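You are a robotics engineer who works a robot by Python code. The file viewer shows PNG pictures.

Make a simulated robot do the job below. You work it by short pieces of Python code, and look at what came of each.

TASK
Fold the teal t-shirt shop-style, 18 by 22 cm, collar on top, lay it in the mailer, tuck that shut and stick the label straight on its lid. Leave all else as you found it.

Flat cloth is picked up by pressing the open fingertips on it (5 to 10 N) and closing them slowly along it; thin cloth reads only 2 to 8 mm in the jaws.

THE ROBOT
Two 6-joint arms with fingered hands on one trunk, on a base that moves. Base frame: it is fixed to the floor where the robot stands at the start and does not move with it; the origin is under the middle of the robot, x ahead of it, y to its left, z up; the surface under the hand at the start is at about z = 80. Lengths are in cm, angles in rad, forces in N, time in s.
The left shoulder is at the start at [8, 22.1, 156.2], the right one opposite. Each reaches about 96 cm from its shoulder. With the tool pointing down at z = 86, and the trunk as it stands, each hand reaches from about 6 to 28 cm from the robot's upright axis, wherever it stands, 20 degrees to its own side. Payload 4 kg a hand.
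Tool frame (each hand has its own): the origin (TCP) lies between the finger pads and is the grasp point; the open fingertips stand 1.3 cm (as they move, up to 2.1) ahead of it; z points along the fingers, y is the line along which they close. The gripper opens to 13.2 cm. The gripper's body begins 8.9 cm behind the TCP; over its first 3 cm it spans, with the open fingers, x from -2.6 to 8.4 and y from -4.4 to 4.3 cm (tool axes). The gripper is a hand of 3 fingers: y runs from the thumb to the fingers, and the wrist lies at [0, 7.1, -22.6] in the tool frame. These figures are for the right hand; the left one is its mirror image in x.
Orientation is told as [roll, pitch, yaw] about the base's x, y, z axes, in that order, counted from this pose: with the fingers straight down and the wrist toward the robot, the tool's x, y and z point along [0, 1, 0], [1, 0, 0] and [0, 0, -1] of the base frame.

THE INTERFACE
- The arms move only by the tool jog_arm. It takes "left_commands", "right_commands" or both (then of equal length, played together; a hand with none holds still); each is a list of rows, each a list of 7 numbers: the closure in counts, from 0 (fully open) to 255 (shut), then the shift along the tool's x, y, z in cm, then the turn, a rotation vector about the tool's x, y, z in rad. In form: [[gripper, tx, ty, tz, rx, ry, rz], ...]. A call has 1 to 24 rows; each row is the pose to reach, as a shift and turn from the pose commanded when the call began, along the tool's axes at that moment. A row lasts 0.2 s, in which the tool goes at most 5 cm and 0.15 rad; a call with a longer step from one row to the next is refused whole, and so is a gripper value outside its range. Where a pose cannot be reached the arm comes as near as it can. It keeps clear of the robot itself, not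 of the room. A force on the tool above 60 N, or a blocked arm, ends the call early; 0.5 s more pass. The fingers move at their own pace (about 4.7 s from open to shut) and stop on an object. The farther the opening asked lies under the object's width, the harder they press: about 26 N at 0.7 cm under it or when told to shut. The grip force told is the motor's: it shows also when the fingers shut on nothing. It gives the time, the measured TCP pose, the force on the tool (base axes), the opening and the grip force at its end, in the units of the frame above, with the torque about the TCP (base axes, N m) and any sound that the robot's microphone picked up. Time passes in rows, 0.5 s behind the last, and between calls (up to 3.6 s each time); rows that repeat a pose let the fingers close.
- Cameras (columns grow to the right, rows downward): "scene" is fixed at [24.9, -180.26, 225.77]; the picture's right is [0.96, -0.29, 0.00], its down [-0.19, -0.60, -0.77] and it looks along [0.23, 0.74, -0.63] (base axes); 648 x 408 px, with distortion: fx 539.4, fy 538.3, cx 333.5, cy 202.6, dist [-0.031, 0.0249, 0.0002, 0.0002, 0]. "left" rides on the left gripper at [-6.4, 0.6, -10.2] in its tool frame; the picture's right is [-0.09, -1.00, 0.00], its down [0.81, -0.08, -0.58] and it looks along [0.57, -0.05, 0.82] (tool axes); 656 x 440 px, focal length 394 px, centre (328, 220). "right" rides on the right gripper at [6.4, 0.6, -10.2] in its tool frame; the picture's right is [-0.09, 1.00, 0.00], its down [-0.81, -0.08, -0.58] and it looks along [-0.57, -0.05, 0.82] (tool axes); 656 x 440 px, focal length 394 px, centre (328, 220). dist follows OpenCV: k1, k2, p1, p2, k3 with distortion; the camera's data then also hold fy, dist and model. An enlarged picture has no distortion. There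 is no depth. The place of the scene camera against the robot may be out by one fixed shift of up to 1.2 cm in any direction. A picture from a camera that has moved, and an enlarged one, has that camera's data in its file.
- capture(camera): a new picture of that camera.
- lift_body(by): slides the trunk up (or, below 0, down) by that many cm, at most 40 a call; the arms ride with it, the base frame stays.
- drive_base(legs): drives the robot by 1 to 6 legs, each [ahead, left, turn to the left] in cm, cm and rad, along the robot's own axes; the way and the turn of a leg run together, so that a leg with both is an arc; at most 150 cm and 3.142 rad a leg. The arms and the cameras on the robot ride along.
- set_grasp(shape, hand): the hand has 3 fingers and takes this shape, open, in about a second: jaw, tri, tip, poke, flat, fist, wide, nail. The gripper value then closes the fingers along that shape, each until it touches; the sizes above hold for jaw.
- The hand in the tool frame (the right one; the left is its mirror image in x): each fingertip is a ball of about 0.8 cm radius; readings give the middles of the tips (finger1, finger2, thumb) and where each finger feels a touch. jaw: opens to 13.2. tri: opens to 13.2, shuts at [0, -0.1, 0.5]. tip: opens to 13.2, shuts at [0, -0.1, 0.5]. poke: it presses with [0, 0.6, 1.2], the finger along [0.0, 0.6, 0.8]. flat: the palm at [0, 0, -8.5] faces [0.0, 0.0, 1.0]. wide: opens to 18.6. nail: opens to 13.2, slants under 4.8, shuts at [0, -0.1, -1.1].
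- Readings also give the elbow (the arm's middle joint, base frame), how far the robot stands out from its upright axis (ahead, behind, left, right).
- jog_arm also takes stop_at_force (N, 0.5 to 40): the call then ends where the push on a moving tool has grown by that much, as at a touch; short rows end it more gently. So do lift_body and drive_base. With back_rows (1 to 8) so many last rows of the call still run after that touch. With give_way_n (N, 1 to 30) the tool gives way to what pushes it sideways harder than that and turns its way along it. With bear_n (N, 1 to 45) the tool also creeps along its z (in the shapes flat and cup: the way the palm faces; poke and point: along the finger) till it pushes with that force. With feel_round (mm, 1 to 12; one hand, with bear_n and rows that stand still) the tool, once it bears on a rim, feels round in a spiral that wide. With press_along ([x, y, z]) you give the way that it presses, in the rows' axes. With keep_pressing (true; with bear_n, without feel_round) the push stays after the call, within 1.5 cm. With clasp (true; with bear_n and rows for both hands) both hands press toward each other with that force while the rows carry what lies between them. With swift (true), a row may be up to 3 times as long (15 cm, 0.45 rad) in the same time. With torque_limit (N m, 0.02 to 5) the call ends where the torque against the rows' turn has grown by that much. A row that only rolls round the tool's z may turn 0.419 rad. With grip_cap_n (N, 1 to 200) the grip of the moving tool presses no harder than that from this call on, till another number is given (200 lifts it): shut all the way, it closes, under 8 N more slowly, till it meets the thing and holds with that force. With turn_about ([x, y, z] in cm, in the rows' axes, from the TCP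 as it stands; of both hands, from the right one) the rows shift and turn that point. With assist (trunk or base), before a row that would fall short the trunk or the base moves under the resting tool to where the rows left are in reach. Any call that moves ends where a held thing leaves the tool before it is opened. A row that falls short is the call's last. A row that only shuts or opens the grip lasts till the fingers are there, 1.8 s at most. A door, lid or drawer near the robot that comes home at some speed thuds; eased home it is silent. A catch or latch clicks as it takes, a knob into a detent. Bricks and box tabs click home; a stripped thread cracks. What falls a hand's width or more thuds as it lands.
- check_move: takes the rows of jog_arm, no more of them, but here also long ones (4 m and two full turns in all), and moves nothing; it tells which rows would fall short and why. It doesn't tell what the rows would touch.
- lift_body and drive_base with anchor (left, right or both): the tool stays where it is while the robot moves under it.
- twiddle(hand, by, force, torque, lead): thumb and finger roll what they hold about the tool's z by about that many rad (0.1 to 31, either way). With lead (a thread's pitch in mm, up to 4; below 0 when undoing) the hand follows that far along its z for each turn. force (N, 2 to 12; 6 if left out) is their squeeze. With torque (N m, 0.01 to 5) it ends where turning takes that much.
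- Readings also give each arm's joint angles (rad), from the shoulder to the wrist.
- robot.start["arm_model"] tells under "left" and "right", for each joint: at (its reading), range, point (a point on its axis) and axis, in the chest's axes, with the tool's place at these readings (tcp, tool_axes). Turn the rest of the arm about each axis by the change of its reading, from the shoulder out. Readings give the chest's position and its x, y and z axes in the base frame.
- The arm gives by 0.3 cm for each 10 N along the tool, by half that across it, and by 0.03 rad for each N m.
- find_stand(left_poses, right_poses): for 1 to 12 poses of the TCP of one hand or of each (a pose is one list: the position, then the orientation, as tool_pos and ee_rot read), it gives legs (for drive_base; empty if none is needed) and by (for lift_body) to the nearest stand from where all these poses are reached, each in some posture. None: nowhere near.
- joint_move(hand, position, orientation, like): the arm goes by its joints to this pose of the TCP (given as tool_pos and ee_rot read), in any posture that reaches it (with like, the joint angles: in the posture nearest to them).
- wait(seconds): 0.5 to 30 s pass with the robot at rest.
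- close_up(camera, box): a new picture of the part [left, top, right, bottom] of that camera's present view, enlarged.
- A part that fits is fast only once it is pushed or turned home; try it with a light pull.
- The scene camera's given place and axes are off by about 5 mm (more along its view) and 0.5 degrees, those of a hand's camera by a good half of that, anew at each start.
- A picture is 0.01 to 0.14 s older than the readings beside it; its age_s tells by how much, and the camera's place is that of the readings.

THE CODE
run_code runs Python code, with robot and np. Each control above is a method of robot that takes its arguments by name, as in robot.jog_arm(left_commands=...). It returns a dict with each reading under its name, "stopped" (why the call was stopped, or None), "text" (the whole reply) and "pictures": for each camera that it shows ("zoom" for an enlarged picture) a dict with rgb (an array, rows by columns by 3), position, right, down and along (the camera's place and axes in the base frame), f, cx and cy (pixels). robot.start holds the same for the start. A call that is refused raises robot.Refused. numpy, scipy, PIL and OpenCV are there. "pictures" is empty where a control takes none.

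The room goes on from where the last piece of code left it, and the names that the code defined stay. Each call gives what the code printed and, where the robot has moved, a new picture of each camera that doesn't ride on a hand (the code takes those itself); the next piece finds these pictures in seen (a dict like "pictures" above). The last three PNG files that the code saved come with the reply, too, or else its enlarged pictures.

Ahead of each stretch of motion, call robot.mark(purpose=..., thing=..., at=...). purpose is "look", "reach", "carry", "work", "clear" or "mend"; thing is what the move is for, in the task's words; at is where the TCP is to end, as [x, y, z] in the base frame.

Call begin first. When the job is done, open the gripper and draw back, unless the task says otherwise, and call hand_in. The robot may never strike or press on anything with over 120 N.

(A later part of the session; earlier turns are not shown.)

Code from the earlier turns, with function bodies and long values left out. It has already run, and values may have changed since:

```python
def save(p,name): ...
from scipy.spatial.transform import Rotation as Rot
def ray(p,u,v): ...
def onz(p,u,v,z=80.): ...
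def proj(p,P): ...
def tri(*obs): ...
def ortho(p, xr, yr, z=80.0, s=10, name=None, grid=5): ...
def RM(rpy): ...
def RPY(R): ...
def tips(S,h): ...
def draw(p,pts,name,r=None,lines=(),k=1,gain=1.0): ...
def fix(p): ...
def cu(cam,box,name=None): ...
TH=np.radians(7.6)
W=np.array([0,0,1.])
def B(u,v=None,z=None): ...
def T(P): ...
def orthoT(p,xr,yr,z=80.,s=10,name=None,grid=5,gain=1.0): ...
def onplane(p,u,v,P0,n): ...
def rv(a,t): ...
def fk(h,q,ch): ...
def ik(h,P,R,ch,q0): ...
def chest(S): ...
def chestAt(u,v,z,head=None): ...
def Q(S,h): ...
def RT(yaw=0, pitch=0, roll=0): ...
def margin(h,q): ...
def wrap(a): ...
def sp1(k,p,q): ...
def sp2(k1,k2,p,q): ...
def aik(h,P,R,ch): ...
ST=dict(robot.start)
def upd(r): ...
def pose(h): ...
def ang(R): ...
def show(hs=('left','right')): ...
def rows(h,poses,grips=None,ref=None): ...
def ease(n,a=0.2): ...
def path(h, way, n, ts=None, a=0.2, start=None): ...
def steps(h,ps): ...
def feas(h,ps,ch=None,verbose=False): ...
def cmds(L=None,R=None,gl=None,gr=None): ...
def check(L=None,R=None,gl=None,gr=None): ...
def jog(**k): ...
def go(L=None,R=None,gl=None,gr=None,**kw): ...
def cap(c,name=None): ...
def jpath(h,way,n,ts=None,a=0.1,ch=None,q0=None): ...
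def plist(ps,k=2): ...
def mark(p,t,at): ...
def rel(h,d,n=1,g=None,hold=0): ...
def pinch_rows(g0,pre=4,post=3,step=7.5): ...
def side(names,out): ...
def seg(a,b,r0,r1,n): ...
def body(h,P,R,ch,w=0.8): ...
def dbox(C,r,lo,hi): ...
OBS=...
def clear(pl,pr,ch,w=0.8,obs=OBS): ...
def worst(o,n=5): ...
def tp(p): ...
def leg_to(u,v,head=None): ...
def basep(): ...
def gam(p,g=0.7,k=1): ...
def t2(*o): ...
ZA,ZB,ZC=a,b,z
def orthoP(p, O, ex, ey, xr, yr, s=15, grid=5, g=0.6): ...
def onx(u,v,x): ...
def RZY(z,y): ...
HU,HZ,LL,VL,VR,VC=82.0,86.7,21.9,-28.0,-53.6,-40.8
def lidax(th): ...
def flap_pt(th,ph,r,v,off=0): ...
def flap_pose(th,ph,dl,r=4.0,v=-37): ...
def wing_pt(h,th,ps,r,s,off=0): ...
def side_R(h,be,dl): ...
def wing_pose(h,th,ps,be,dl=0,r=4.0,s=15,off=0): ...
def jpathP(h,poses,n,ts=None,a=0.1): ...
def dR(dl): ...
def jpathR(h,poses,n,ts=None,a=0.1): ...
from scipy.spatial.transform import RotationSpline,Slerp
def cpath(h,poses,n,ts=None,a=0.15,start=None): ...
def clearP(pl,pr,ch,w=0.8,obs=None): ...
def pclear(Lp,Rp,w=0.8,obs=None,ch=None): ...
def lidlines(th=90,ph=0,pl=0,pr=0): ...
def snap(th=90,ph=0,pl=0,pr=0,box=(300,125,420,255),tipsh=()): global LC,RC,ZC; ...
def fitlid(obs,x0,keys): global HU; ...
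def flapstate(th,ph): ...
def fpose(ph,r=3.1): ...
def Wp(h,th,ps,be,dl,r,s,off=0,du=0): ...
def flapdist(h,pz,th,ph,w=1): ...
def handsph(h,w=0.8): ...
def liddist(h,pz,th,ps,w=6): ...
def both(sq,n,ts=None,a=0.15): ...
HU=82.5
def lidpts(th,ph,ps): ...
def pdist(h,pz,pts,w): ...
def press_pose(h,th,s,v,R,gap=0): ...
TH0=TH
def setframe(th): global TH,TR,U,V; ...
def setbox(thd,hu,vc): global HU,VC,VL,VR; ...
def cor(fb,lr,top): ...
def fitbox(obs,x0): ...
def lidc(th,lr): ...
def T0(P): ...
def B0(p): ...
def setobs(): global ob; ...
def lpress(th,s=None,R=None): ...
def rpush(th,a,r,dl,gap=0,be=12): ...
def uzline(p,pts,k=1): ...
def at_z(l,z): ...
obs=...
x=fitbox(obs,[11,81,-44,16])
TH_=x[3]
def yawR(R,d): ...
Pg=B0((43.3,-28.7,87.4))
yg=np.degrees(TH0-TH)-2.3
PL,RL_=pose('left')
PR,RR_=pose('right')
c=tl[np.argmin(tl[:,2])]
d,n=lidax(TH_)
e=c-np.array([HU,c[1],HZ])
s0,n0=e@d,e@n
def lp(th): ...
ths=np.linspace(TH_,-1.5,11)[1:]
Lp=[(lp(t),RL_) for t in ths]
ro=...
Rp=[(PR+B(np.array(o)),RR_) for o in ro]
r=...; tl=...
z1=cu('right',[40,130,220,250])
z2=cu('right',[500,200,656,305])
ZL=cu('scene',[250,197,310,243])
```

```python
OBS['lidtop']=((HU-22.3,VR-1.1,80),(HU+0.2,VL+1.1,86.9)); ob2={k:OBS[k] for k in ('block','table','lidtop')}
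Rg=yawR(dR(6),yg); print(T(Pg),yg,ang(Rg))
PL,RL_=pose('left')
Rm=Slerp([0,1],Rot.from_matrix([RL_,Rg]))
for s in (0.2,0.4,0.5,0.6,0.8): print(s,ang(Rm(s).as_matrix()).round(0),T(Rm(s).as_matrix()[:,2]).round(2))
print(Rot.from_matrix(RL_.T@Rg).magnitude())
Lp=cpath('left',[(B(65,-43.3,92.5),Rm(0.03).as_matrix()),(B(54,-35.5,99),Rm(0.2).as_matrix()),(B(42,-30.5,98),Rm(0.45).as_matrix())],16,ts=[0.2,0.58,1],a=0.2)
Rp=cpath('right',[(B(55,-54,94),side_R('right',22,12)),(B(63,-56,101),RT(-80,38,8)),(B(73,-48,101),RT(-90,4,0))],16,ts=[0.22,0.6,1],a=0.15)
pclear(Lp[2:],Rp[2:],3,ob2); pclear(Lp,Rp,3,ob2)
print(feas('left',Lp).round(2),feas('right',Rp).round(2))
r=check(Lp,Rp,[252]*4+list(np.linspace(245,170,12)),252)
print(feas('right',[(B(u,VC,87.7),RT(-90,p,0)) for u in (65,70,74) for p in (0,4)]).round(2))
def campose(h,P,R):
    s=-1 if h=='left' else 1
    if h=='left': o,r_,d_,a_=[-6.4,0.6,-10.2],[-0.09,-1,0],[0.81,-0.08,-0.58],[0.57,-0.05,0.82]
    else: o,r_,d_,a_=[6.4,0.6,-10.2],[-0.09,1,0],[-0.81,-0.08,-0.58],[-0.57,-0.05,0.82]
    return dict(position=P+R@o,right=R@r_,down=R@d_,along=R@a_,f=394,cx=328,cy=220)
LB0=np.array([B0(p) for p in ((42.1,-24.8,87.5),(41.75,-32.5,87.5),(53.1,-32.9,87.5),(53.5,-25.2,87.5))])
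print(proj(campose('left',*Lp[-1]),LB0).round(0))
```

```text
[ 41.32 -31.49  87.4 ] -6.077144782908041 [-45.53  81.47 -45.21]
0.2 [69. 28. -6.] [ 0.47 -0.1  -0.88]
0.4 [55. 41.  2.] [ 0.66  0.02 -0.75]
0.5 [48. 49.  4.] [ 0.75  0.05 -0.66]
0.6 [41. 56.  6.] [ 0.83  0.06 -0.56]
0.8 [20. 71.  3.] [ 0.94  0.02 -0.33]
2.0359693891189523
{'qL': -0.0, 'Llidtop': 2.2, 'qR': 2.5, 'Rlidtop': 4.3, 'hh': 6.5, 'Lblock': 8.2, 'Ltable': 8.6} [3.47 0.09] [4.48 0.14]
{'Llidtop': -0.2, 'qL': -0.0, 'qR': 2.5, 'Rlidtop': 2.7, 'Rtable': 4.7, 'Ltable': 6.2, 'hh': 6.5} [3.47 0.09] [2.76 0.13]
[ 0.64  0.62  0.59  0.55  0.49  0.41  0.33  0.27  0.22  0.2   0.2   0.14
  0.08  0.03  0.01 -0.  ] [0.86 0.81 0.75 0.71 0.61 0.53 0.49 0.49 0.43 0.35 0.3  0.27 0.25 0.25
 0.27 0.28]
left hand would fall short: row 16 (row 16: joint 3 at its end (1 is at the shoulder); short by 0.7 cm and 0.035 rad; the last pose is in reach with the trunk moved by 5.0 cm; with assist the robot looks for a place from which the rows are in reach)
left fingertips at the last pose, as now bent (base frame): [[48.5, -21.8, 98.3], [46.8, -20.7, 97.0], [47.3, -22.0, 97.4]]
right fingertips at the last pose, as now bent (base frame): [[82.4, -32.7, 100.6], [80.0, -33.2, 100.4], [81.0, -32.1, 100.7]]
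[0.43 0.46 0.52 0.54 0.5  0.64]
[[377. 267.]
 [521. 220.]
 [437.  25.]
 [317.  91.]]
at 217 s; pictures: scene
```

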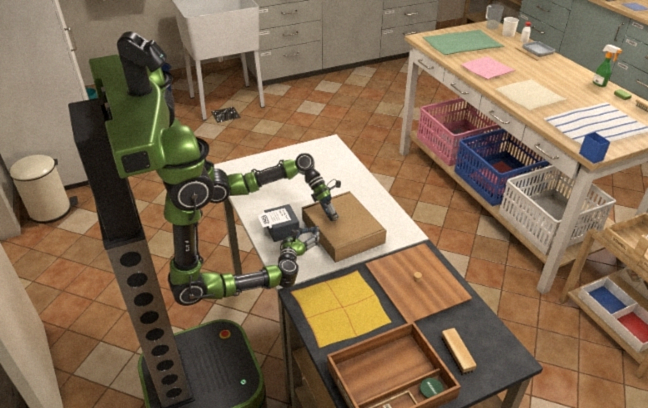

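```python
Lp=cpath('left',[(B(65,-43.3,92),Rm(0.03).as_matrix()),(B(55,-36,96.5),Rm(0.22).as_matrix()),(B(43,-31,94.5),Rm(0.55).as_matrix())],16,ts=[0.2,0.55,1],a=0.2)
Rp=cpath('right',[(B(55,-54,93.5),side_R('right',22,12)),(B(63,-56,98.5),RT(-80,38,8)),(B(74,-48,99),RT(-90,4,0))],16,ts=[0.22,0.6,1],a=0.15)
pclear(Lp[2:],Rp[2:],3,ob2)
print(feas('left',Lp).round(2),feas('right',Rp).round(2))
gl=[252]*4+[float(g) for g in np.linspace(245,185,12)]
r=check(Lp,Rp,gl,252)
print(proj(campose('left',*Lp[-1]),LB0).round(0))
ug=B0((np.cos(np.radians(-2.3)),np.sin(np.radians(-2.3)),0))
L2=cpath('left',[(Pg-4.0*ug+3.5*W,Rm(0.8).as_matrix()),(Pg-4.0*ug+0.2*W,Rm(0.98).as_matrix()),(Pg-0.5*ug,Rg)],12,start=Lp[-1])
print(feas('left',L2).round(2)); 
r=check([Lp[5],Lp[10],Lp[15]]+L2,None,185,None)
```

```text
{'qL': 1.1, 'Llidtop': 1.9, 'qR': 3.0, 'Rlidtop': 4.1, 'Lblock': 4.4, 'hh': 6.5, 'Ltable': 8.3} [3.35 0.11] [4.34 0.14]
[0.64 0.62 0.59 0.56 0.5  0.43 0.36 0.31 0.28 0.27 0.25 0.19 0.15 0.12
 0.11 0.11] [0.86 0.81 0.75 0.71 0.63 0.57 0.53 0.54 0.47 0.4  0.35 0.31 0.3  0.3
 0.32 0.34]
every row is in reach
left fingertips at the last pose, as now bent (base frame): [[49.5, -22.3, 94.8], [48.0, -20.8, 93.7], [48.4, -22.2, 93.8]]
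right fingertips at the last pose, as now bent (base frame): [[83.4, -32.5, 98.6], [81.0, -33.0, 98.4], [82.0, -31.9, 98.7]]
[[386. 306.]
 [559. 237.]
 [432.  16.]
 [310. 110.]]
[0.11 0.13 0.17 0.23 0.29 0.36 0.42 0.42 0.42 0.44 0.46 0.47]
every row is in reach
left fingertips at the last pose, as now bent (base frame): [[46.9, -23.9, 87.6], [46.6, -21.6, 87.5], [46.5, -22.8, 86.7]]
at 217 s; pictures: scene
```

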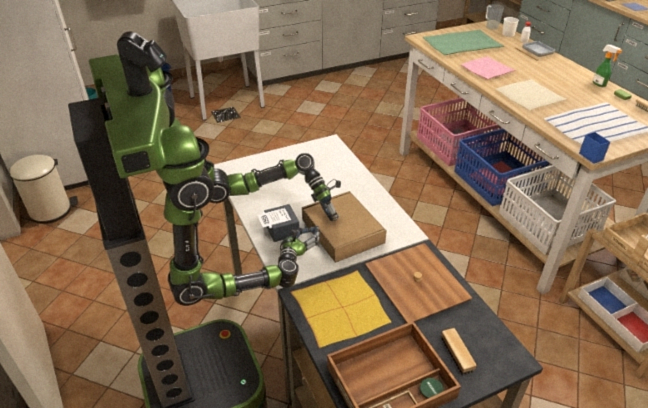

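```python
mark('reach','label',tuple(T(Pg)))
r=go(Lp,Rp,gl,252); show(['left','right'])
LC=cap('left'); RC=cap('right'); ZC=cu('scene',[255,185,395,275]); ln=lidlines(0,90,90,90)
ln=[ln[0],ln[-1],list(LB0)+[LB0[0]]]
draw(LC,[],'/tmp/a1.bmp',lines=ln); draw(RC,[],'/tmp/a2.bmp',lines=ln); side(['/tmp/a1.bmp','/tmp/a2.bmp'],'b.png'); draw(ZC,[],'c.png',k=2)
```

```text
t 221.2 stopped None chest [  3.51 -40.87 138.22]
left [ 43.08 -31.02  94.32] [44.6 52.1  5.5] w 3.62 g 0.1 F [0.04 0.2  1.7 ] q [-0.44 -0.53  2.46  0.17 -1.45  1.06]
right [ 74.09 -47.99  99.06] [-89.9   4.    0.1] w 0.0 g 2.9 F [ 0.43 -0.39 -3.1 ] q [-0.19  0.79  1.1   0.69 -1.68  1.83]
at 221 s; pictures: scene, b.png, c.png
```

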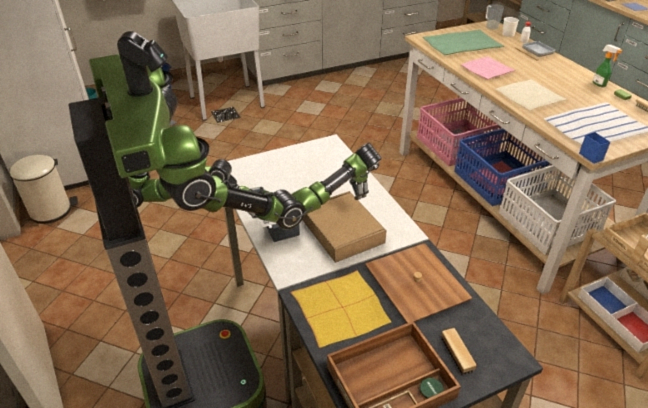

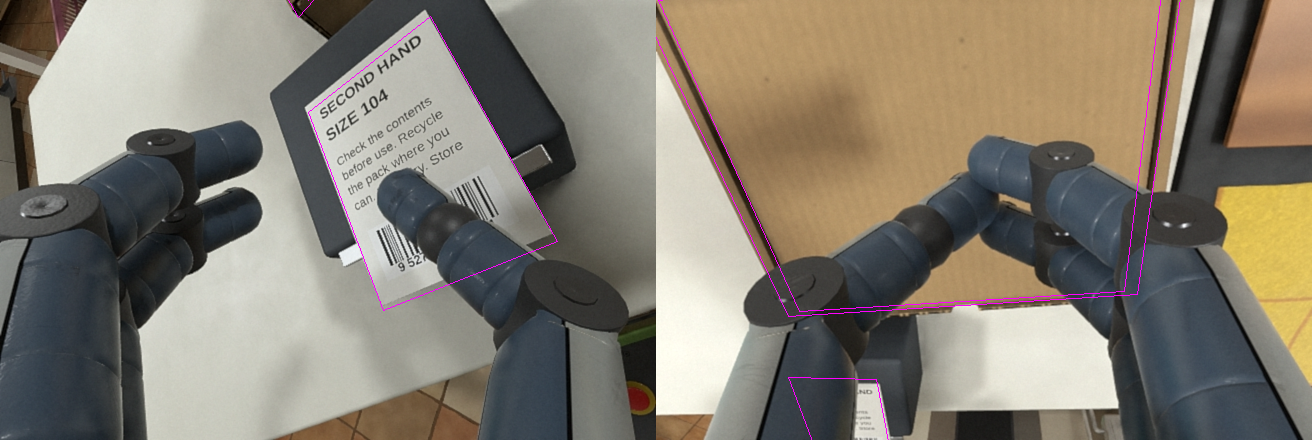

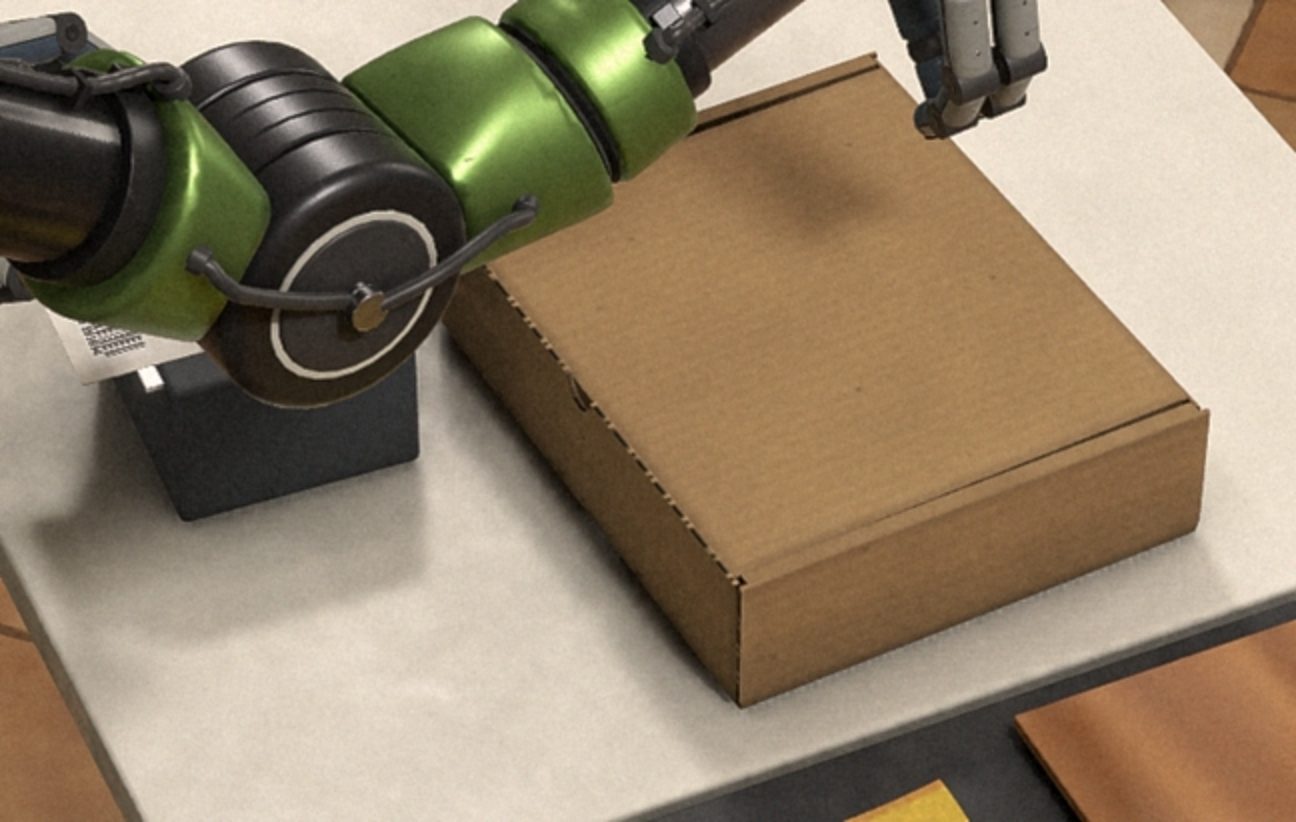

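```python
def k2(p,a,b,k=2): return (p,(a+0.5)/k-0.5,(b+0.5)/k-0.5)
C=[]
for nm,l,s in (('nl',(380,302),(242,326)),('nr',(554,234),(341,540)),('fr',(429,10),(844,405)),('fl',(305,106),(732,198))):
    o=[(LC,*l),k2(ZL,*s)]
    X,e=tri(*o); C.append(X); print(nm,T0(X).round(2),T(X).round(2),e)
C=np.array(C)
print('fr with right cam',T0(tri((LC,429,10),(RC,221,381))[0]).round(2))
for z_ in (87.3,87.6,87.9):
    c=np.array([T0(onz(LC,*l,z_)) for l in ((380,302),(554,234),(429,10),(305,106))]); print(z_,c[:,:2].round(2).tolist(),[round(float(np.linalg.norm(c[i]-c[(i+1)%4])),2) for i in range(4)], np.degrees(np.arctan2(*(c[2]+c[3]-c[0]-c[1])[[1,0]])).round(2))
for nm,l,s in (('lip r near',(553,162),(466,553)),('lip r far',(542,144),(499,543)),('lip l near',(344,266),(330,270))):
    X,e=tri((LC,*l),k2(ZL,*s)); print(nm,T0(X).round(2),e)
z=cu('left',[280,0,656,320]); draw(z,[],'c.png',k=2)
z=cu('scene',[325,240,355,262]); draw(z,[],'b.png',k=1)
```

```text
nl [ 42.36 -24.62  87.26] [ 40.64 -27.36  87.26] [0.21, 0.21]
nr [ 41.9  -32.49  87.52] [ 39.67 -35.18  87.52] [0.14, 0.14]
fr [ 53.17 -33.01  87.72] [ 50.88 -36.44  87.72] [0.1, 0.1]
fl [ 53.43 -25.52  87.92] [ 51.63 -28.98  87.92] [0.17, 0.17]
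fr with right cam [ 53.26 -33.01  87.74]
87.3 [[42.56, -24.7], [42.06, -32.51], [53.62, -32.97], [54.14, -25.07]] [7.83, 11.56, 7.91, 11.59] -2.08
87.6 [[42.52, -24.85], [42.03, -32.52], [53.38, -32.98], [53.89, -25.23]] [7.68, 11.36, 7.77, 11.38] -2.08
87.9 [[42.48, -25.01], [42.0, -32.54], [53.14, -32.99], [53.65, -25.38]] [7.54, 11.15, 7.63, 11.18] -2.08
lip r near [ 44.29 -33.75  87.32] [0.17, 0.17]
lip r far [ 45.06 -33.78  87.38] [0.2, 0.2]
lip l near [ 44.71 -23.64  87.36] [0.19, 0.19]
at 221 s; pictures: c.png, b.png
```

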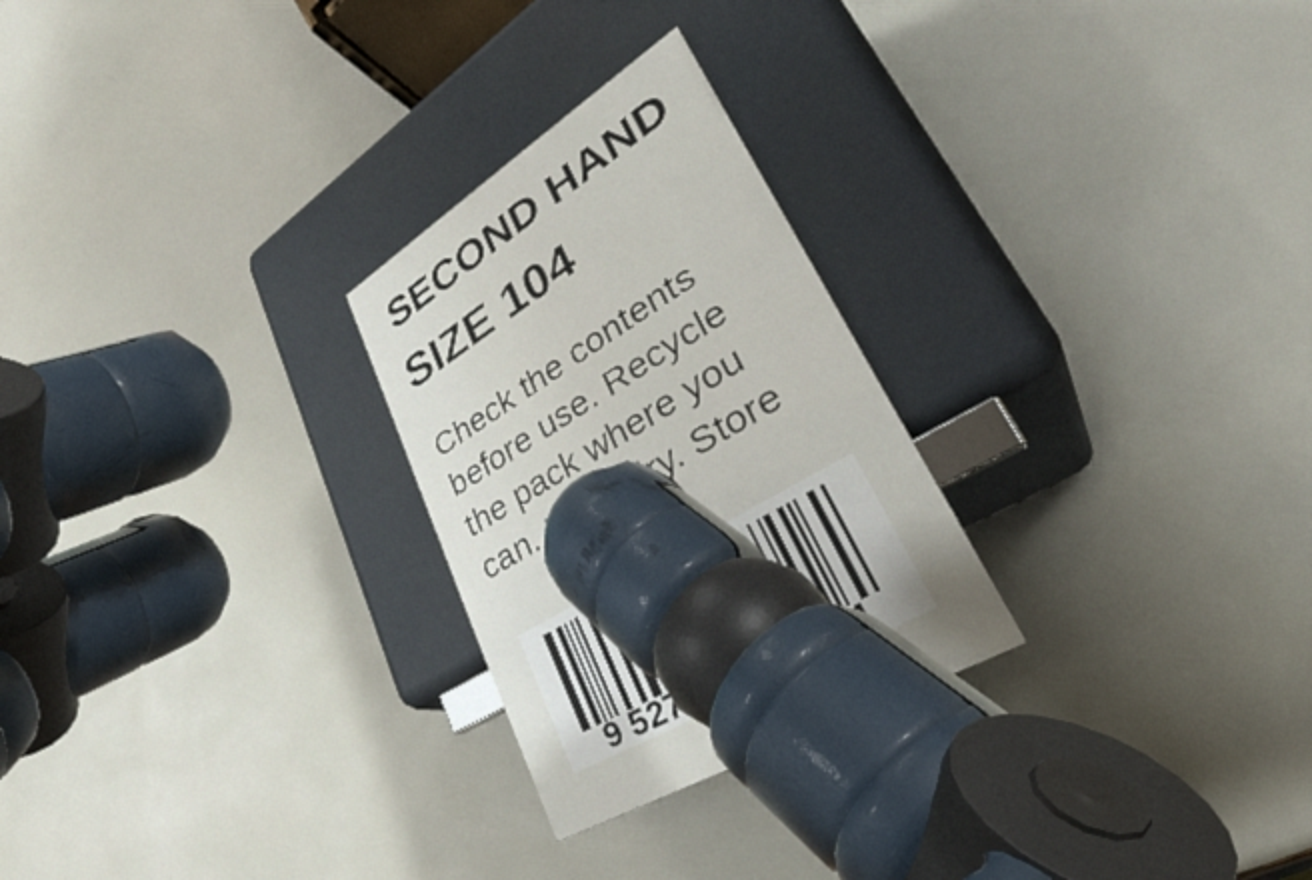

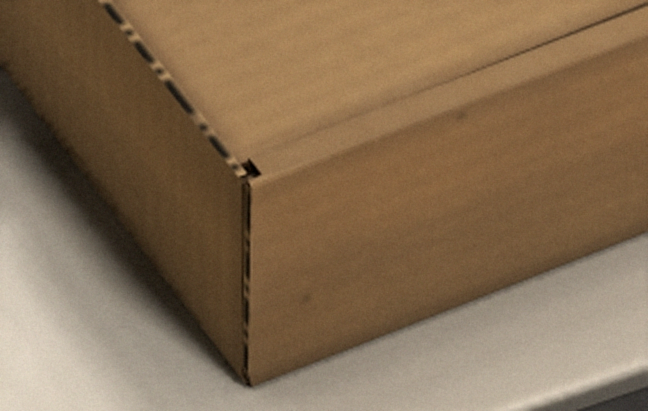

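```python
ag=np.radians(-2.8); ug=B0((np.cos(ag),np.sin(ag),0)); yg=np.degrees(TH0-TH+ag)
E0=B0((42.25,-28.65,87.5)); Rg=yawR(dR(4),yg); Pg=E0+0.8*ug+0.03*W
PL,RL_=pose('left'); Rm=Slerp([0,1],Rot.from_matrix([RL_,Rg]))
Lp=cpath('left',[(Pg-3.0*ug+4.2*W,Rm(0.45).as_matrix()),(Pg-4.3*ug+1.2*W,Rm(0.85).as_matrix()),(Pg-2.8*ug,Rg)],11,ts=[0.36,0.7,1],a=0.2)
ob3=dict(ob2); 
gl=[float(g) for g in np.linspace(187,205,11)]
pclear(Lp,None,3,ob3)
# distance of the hand to the label plate
LP=np.array([T(E0+a*ug+b*np.cross(W,ug)) for a in np.linspace(0,11.4,24) for b in np.linspace(-3.9,3.9,17)])
ch=chest(ST); print([pdist('left',p,{'l':LP},3.2)['l'] for p in Lp])
r=check(Lp,None,gl,None)
if 'every row' in r['text']:
    mark('reach','label',tuple(T(Pg)))
    r=go(Lp,None,gl,None); show(['left'])
    LC=cap('left'); RC=cap('right')
    def lab(E,u_,L=11.4,Wd=7.7):
        v_=np.cross(W,u_); v_/=np.linalg.norm(v_); return [E+v_*Wd/2,E-v_*Wd/2,E-v_*Wd/2+L*u_,E+v_*Wd/2+L*u_,E+v_*Wd/2]
    draw(LC,[],'c.png',lines=[lab(E0,ug)],k=2); ZC=cu('scene',[245,197,305,243]); draw(ZC,[],'b.png',k=1,lines=[lab(E0,ug)])
```

```text
{'Lblock': -0.3, 'qL': 1.1, 'Ltable': 2.2, 'qR': 3.4, 'Rlidtop': 10.8, 'Llidtop': 15.8, 'Rtable': 17.2} [1.72 0.12] [0. 0.]
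[3.8, 3.0, 2.4, 2.3, 2.2, 2.3, 2.6, 2.7, 2.5, 2.1, 1.8]
every row is in reach
left fingertips at the last pose, as now bent (base frame): [[44.4, -24.1, 90.1], [44.3, -21.7, 90.1], [43.9, -23.0, 84.8]]
t 223.9 stopped None chest [  3.49 -40.83 138.22]
left [ 38.26 -31.12  87.48] [-57.7  82.6 -57.4] w 2.62 g 0.0 F [-1.84  0.47  2.9 ] q [-1.14 -0.73  2.07 -0.82 -1.06  1.41]
at 224 s; pictures: scene, c.png, b.png
```

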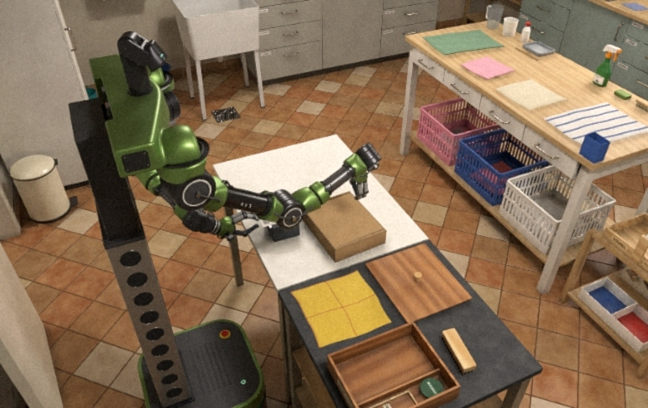

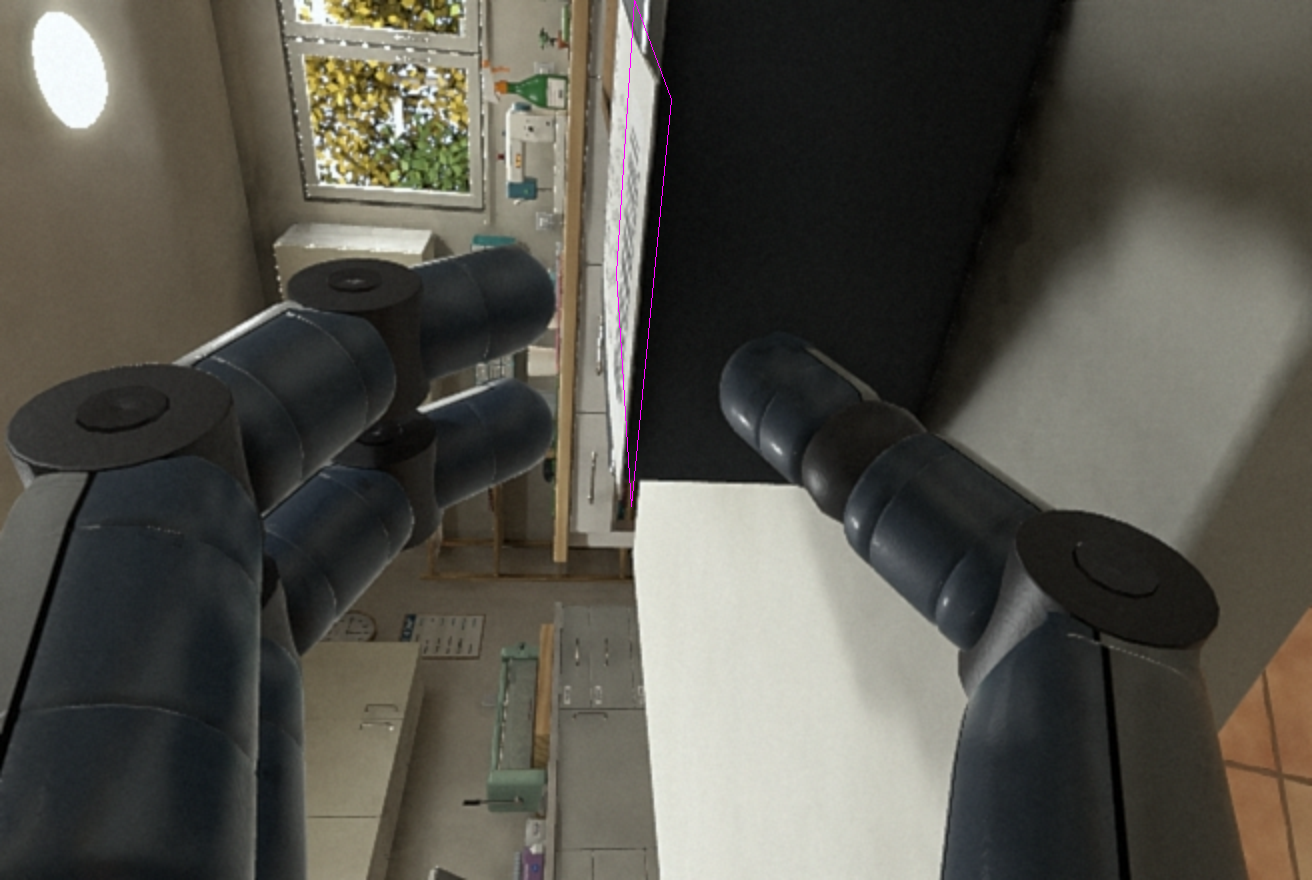

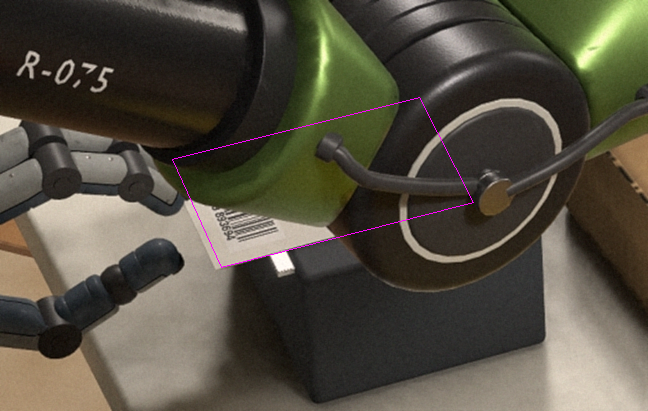

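```python
E0[2]=87.68; Pg=E0+0.8*ug+0.05*W
Lp=cpath('left',[(Pg,Rg)],5,a=0.3); Lp+=[Lp[-1]]*4
gl=[205,207,210,215,222,235,245,255,255]
mark('reach','label',tuple(T(Pg)))
r=go(Lp,None,gl,None,grip_cap_n=15); show(['left'])
print([l for l in r['text'].split('\n') if 'touch' in l or 'tips' in l])
LC=cap('left'); draw(LC,[],'c.png',lines=[lab(E0,ug)],k=2); ZC=cu('scene',[245,197,305,243]); draw(ZC,[],'b.png',k=1,lines=[lab(E0,ug)])
```

```text
t 227.4 stopped None chest [  3.51 -40.84 138.22]
left [ 41.14 -31.49  87.72] [-59.5  82.2 -59.2] w 0.41 g 15.1 F [-0.31  0.47  3.6 ] q [-0.91 -0.69  2.06 -0.75 -0.93  1.18]
['left_fingertips: [[-1.22, 0.72, 0.39], [1.2, 0.67, 0.36], [-0.05, -0.62, 0.12]]', 'left_touch: [[-1.21, 0.09, 0.29], [1.15, 0.1, 0.32], [-0.03, -0.1, 0.25]]', 'right_fingertips: [[1.21, 0.33, 0.54], [-1.22, 0.36, 0.53], [-0.02, -0.47, 0.33]]']
at 227 s; pictures: scene, c.png, b.png
```

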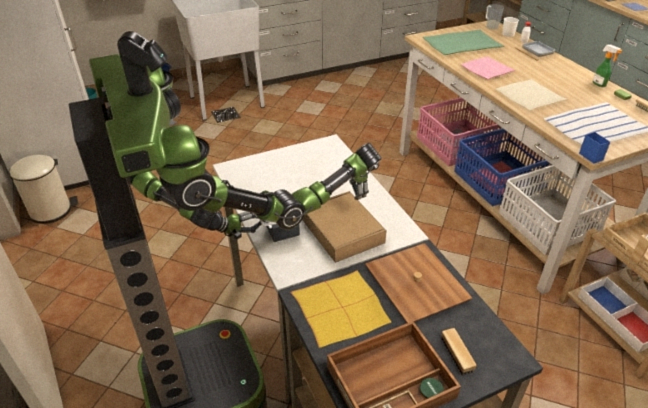

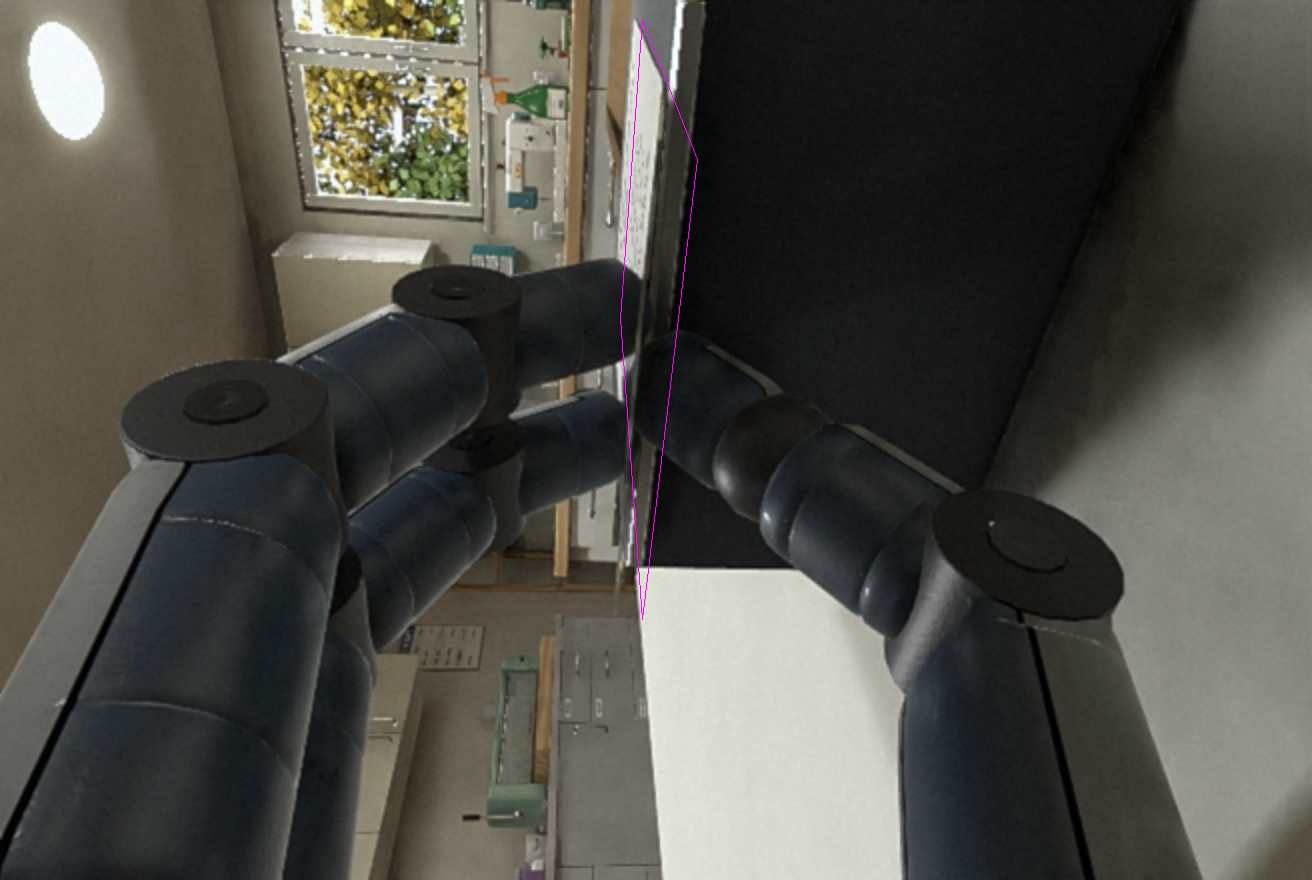

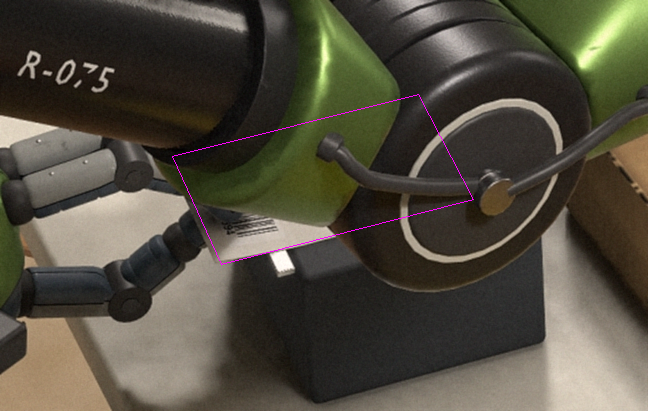

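```python
Lp=cpath('left',[(Pg+0.3*ug+1.6*W,yawR(dR(8),yg)),(Pg+0.9*ug+3.6*W,yawR(dR(14),yg))],8,a=0.2)
mark('work','label',tuple(T(Lp[-1][0])))
r=go(Lp,None,255,None,stop_at_force=7); show(['left'])
print([l for l in r['text'].split('\n') if 'touch' in l or 'left_fingertips' in l or 'sound' in l])
LC=cap('left'); RC=cap('right'); draw(LC,[],'/tmp/a1.bmp',lines=[lab(E0,ug)],gain=1.3); z=cu('right',[130,300,340,440]); draw(z,[],'/tmp/a2.bmp',lines=[lab(E0,ug)]); side(['/tmp/a1.bmp','/tmp/a2.bmp'],'c.png'); ZC=cu('scene',[245,197,305,243]); draw(ZC,[],'b.png',k=1,lines=[lab(E0,ug)])
```

```text
t 229.6 stopped None chest [  3.49 -40.85 138.22]
left [ 41.9  -31.57  91.31] [-26.6  74.8 -25.7] w 0.32 g 15.2 F [-0.02 -0.1  -0.4 ] q [-0.77 -0.69  2.27 -0.45 -1.12  0.81]
['left_fingertips: [[-1.22, 0.72, 0.39], [1.23, 0.62, 0.38], [-0.05, -0.62, 0.12]]', 'left_touch: [[-1.18, 0.09, 0.32], [1.01, 0.09, 0.28], [-0.01, 0.12, 0.21]]']
at 230 s; pictures: scene, c.png, b.png
```

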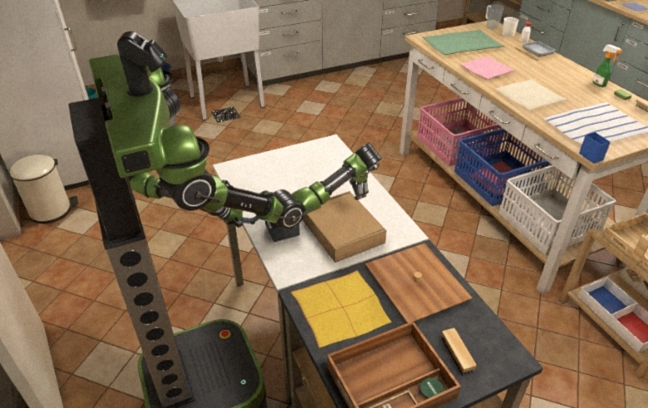

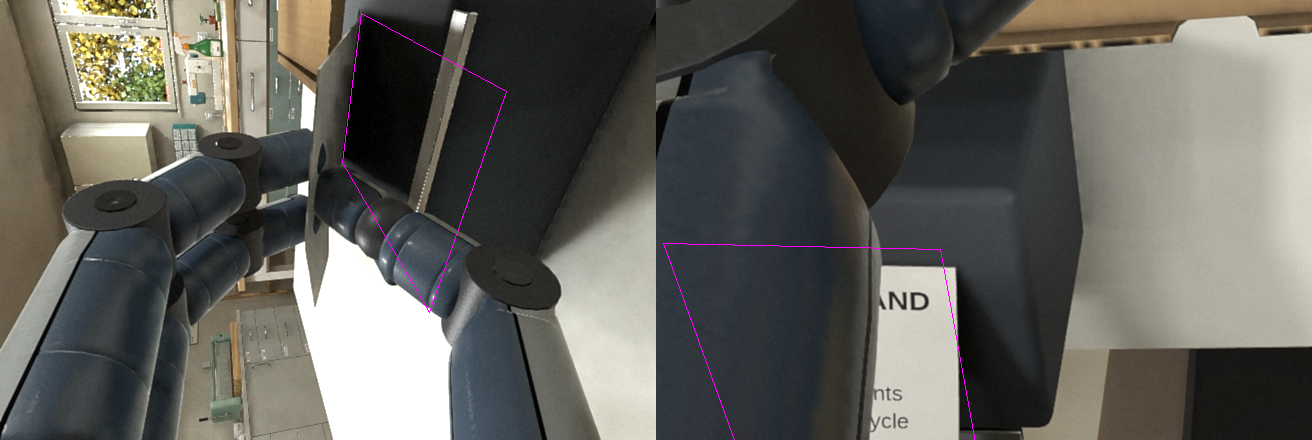

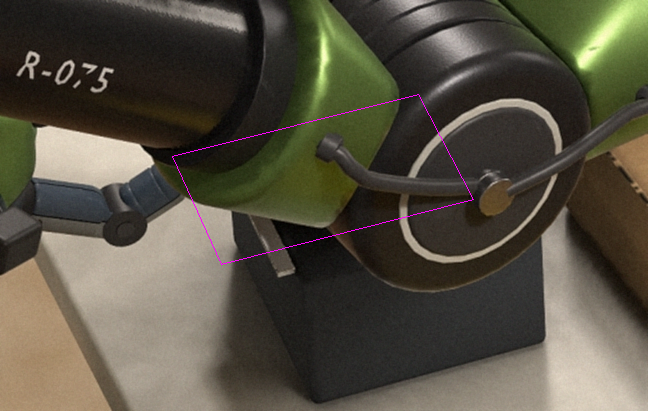

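```python
z=cu('left',[240,0,480,161]); draw(z,[],'c.png',k=2,gain=2.2)
z2=cu('left',[150,0,650,335]); draw(z2,[],'b.png',k=2,gain=1.6)
zr=cu('right',[130,300,340,440])
r=robot.wait(seconds=0.5) if False else None
print(T(ST['left_ft_force']))
```

```text
[-0.02 -0.1  -0.4 ]
at 230 s; pictures: c.png, b.png
```

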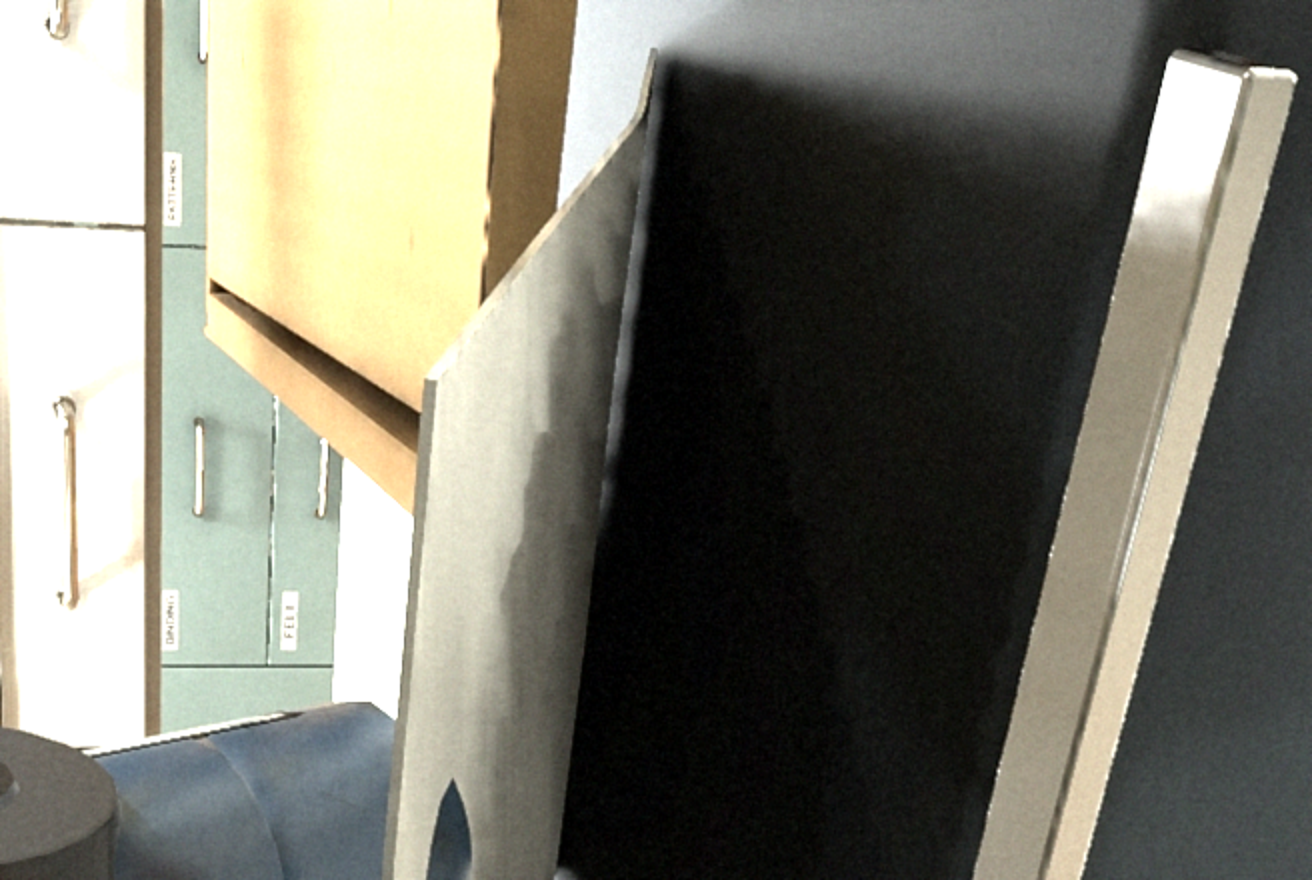

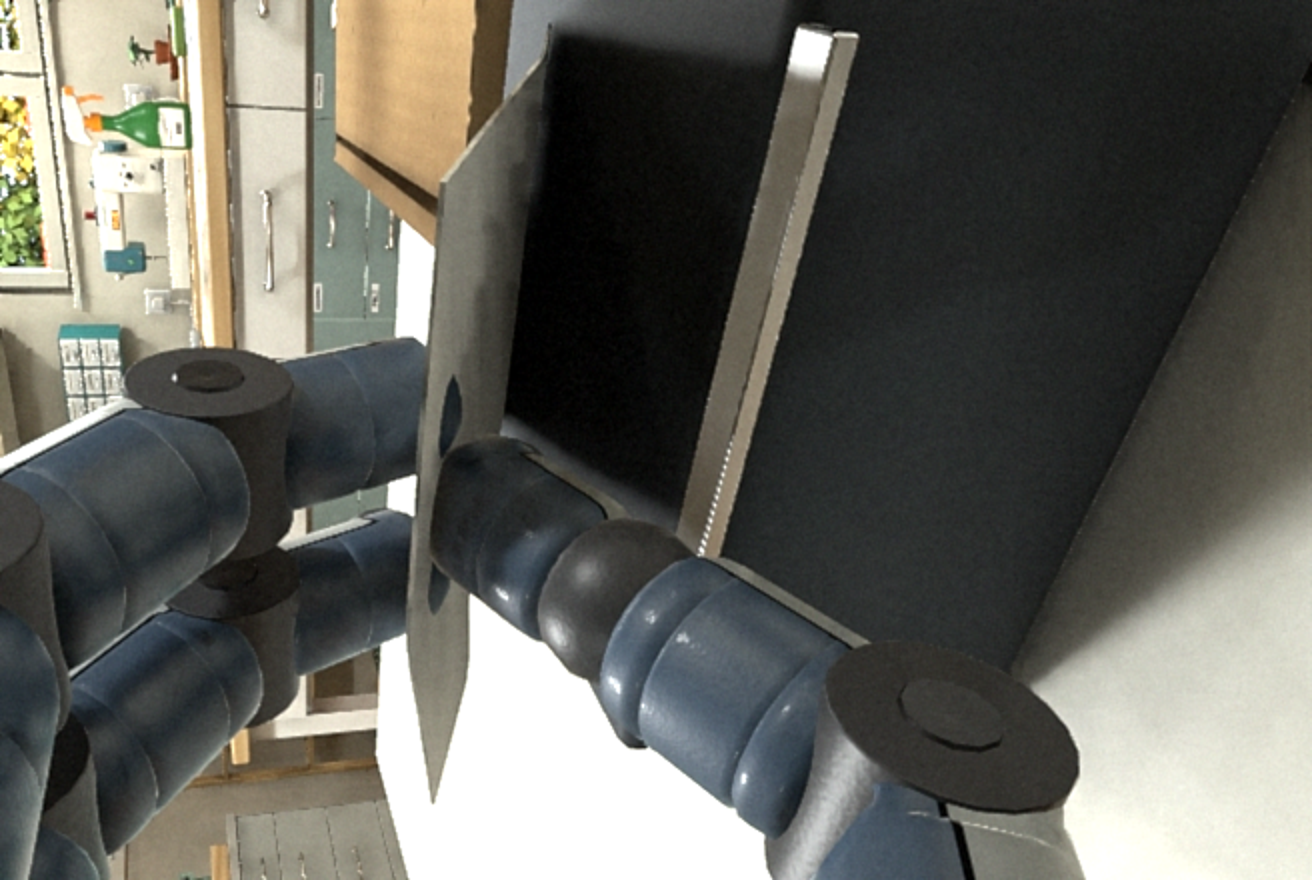

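```python
X,e=tri(k2(z,655,50),(zr,299,267)); print('far right',T0(X).round(2),e)
Lp=cpath('left',[(Pg+1.6*ug+5.6*W,yawR(dR(15),yg)),(Pg+2.8*ug+7.6*W+B(0,-0.3,0),yawR(dR(16),yg))],8,a=0.2)
print(feas('left',Lp).round(2))
r=check(Lp,None,255,None)
if 'every row' in r['text']:
    mark('work','label',tuple(T(Lp[-1][0])))
    r=go(Lp,None,255,None,stop_at_force=6); show(['left'])
    print([l for l in r['text'].split('\n') if 'touch' in l or 'left_fingertips' in l or 'sound' in l])
    LC=cap('left'); RC=cap('right'); draw(LC,[],'/tmp/a1.bmp',gain=1.3); draw(RC,[],'/tmp/a2.bmp'); side(['/tmp/a1.bmp','/tmp/a2.bmp'],'b.png'); z=cu('left',[150,0,650,335]); draw(z,[],'c.png',k=2,gain=1.6)
```

```text
far right [ 52.99 -33.34  87.92] [0.08, 0.08]
[0.29 0.27 0.25 0.24 0.22 0.21 0.19 0.19]
every row is in reach
left fingertips at the last pose, as now bent (base frame): [[50.0, -23.9, 96.0], [49.8, -21.5, 95.9], [49.3, -22.8, 94.8]]
t 232.0 stopped None chest [  3.5  -40.85 138.22]
left [ 43.85 -32.05  95.32] [-21.5  72.6 -20.9] w 0.14 g 15.2 F [-0.25  0.26 -0.1 ] q [-0.68 -0.62  2.39 -0.35 -1.28  0.65]
['left_fingertips: [[-1.22, 0.72, 0.39], [1.23, 0.62, 0.38], [-0.05, -0.62, 0.12]]', 'left_touch: [[-1.18, 0.13, 0.32], [0.97, 0.09, 0.34], [0.03, 0.13, 0.35]]']
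at 232 s; pictures: scene, b.png, c.png
```

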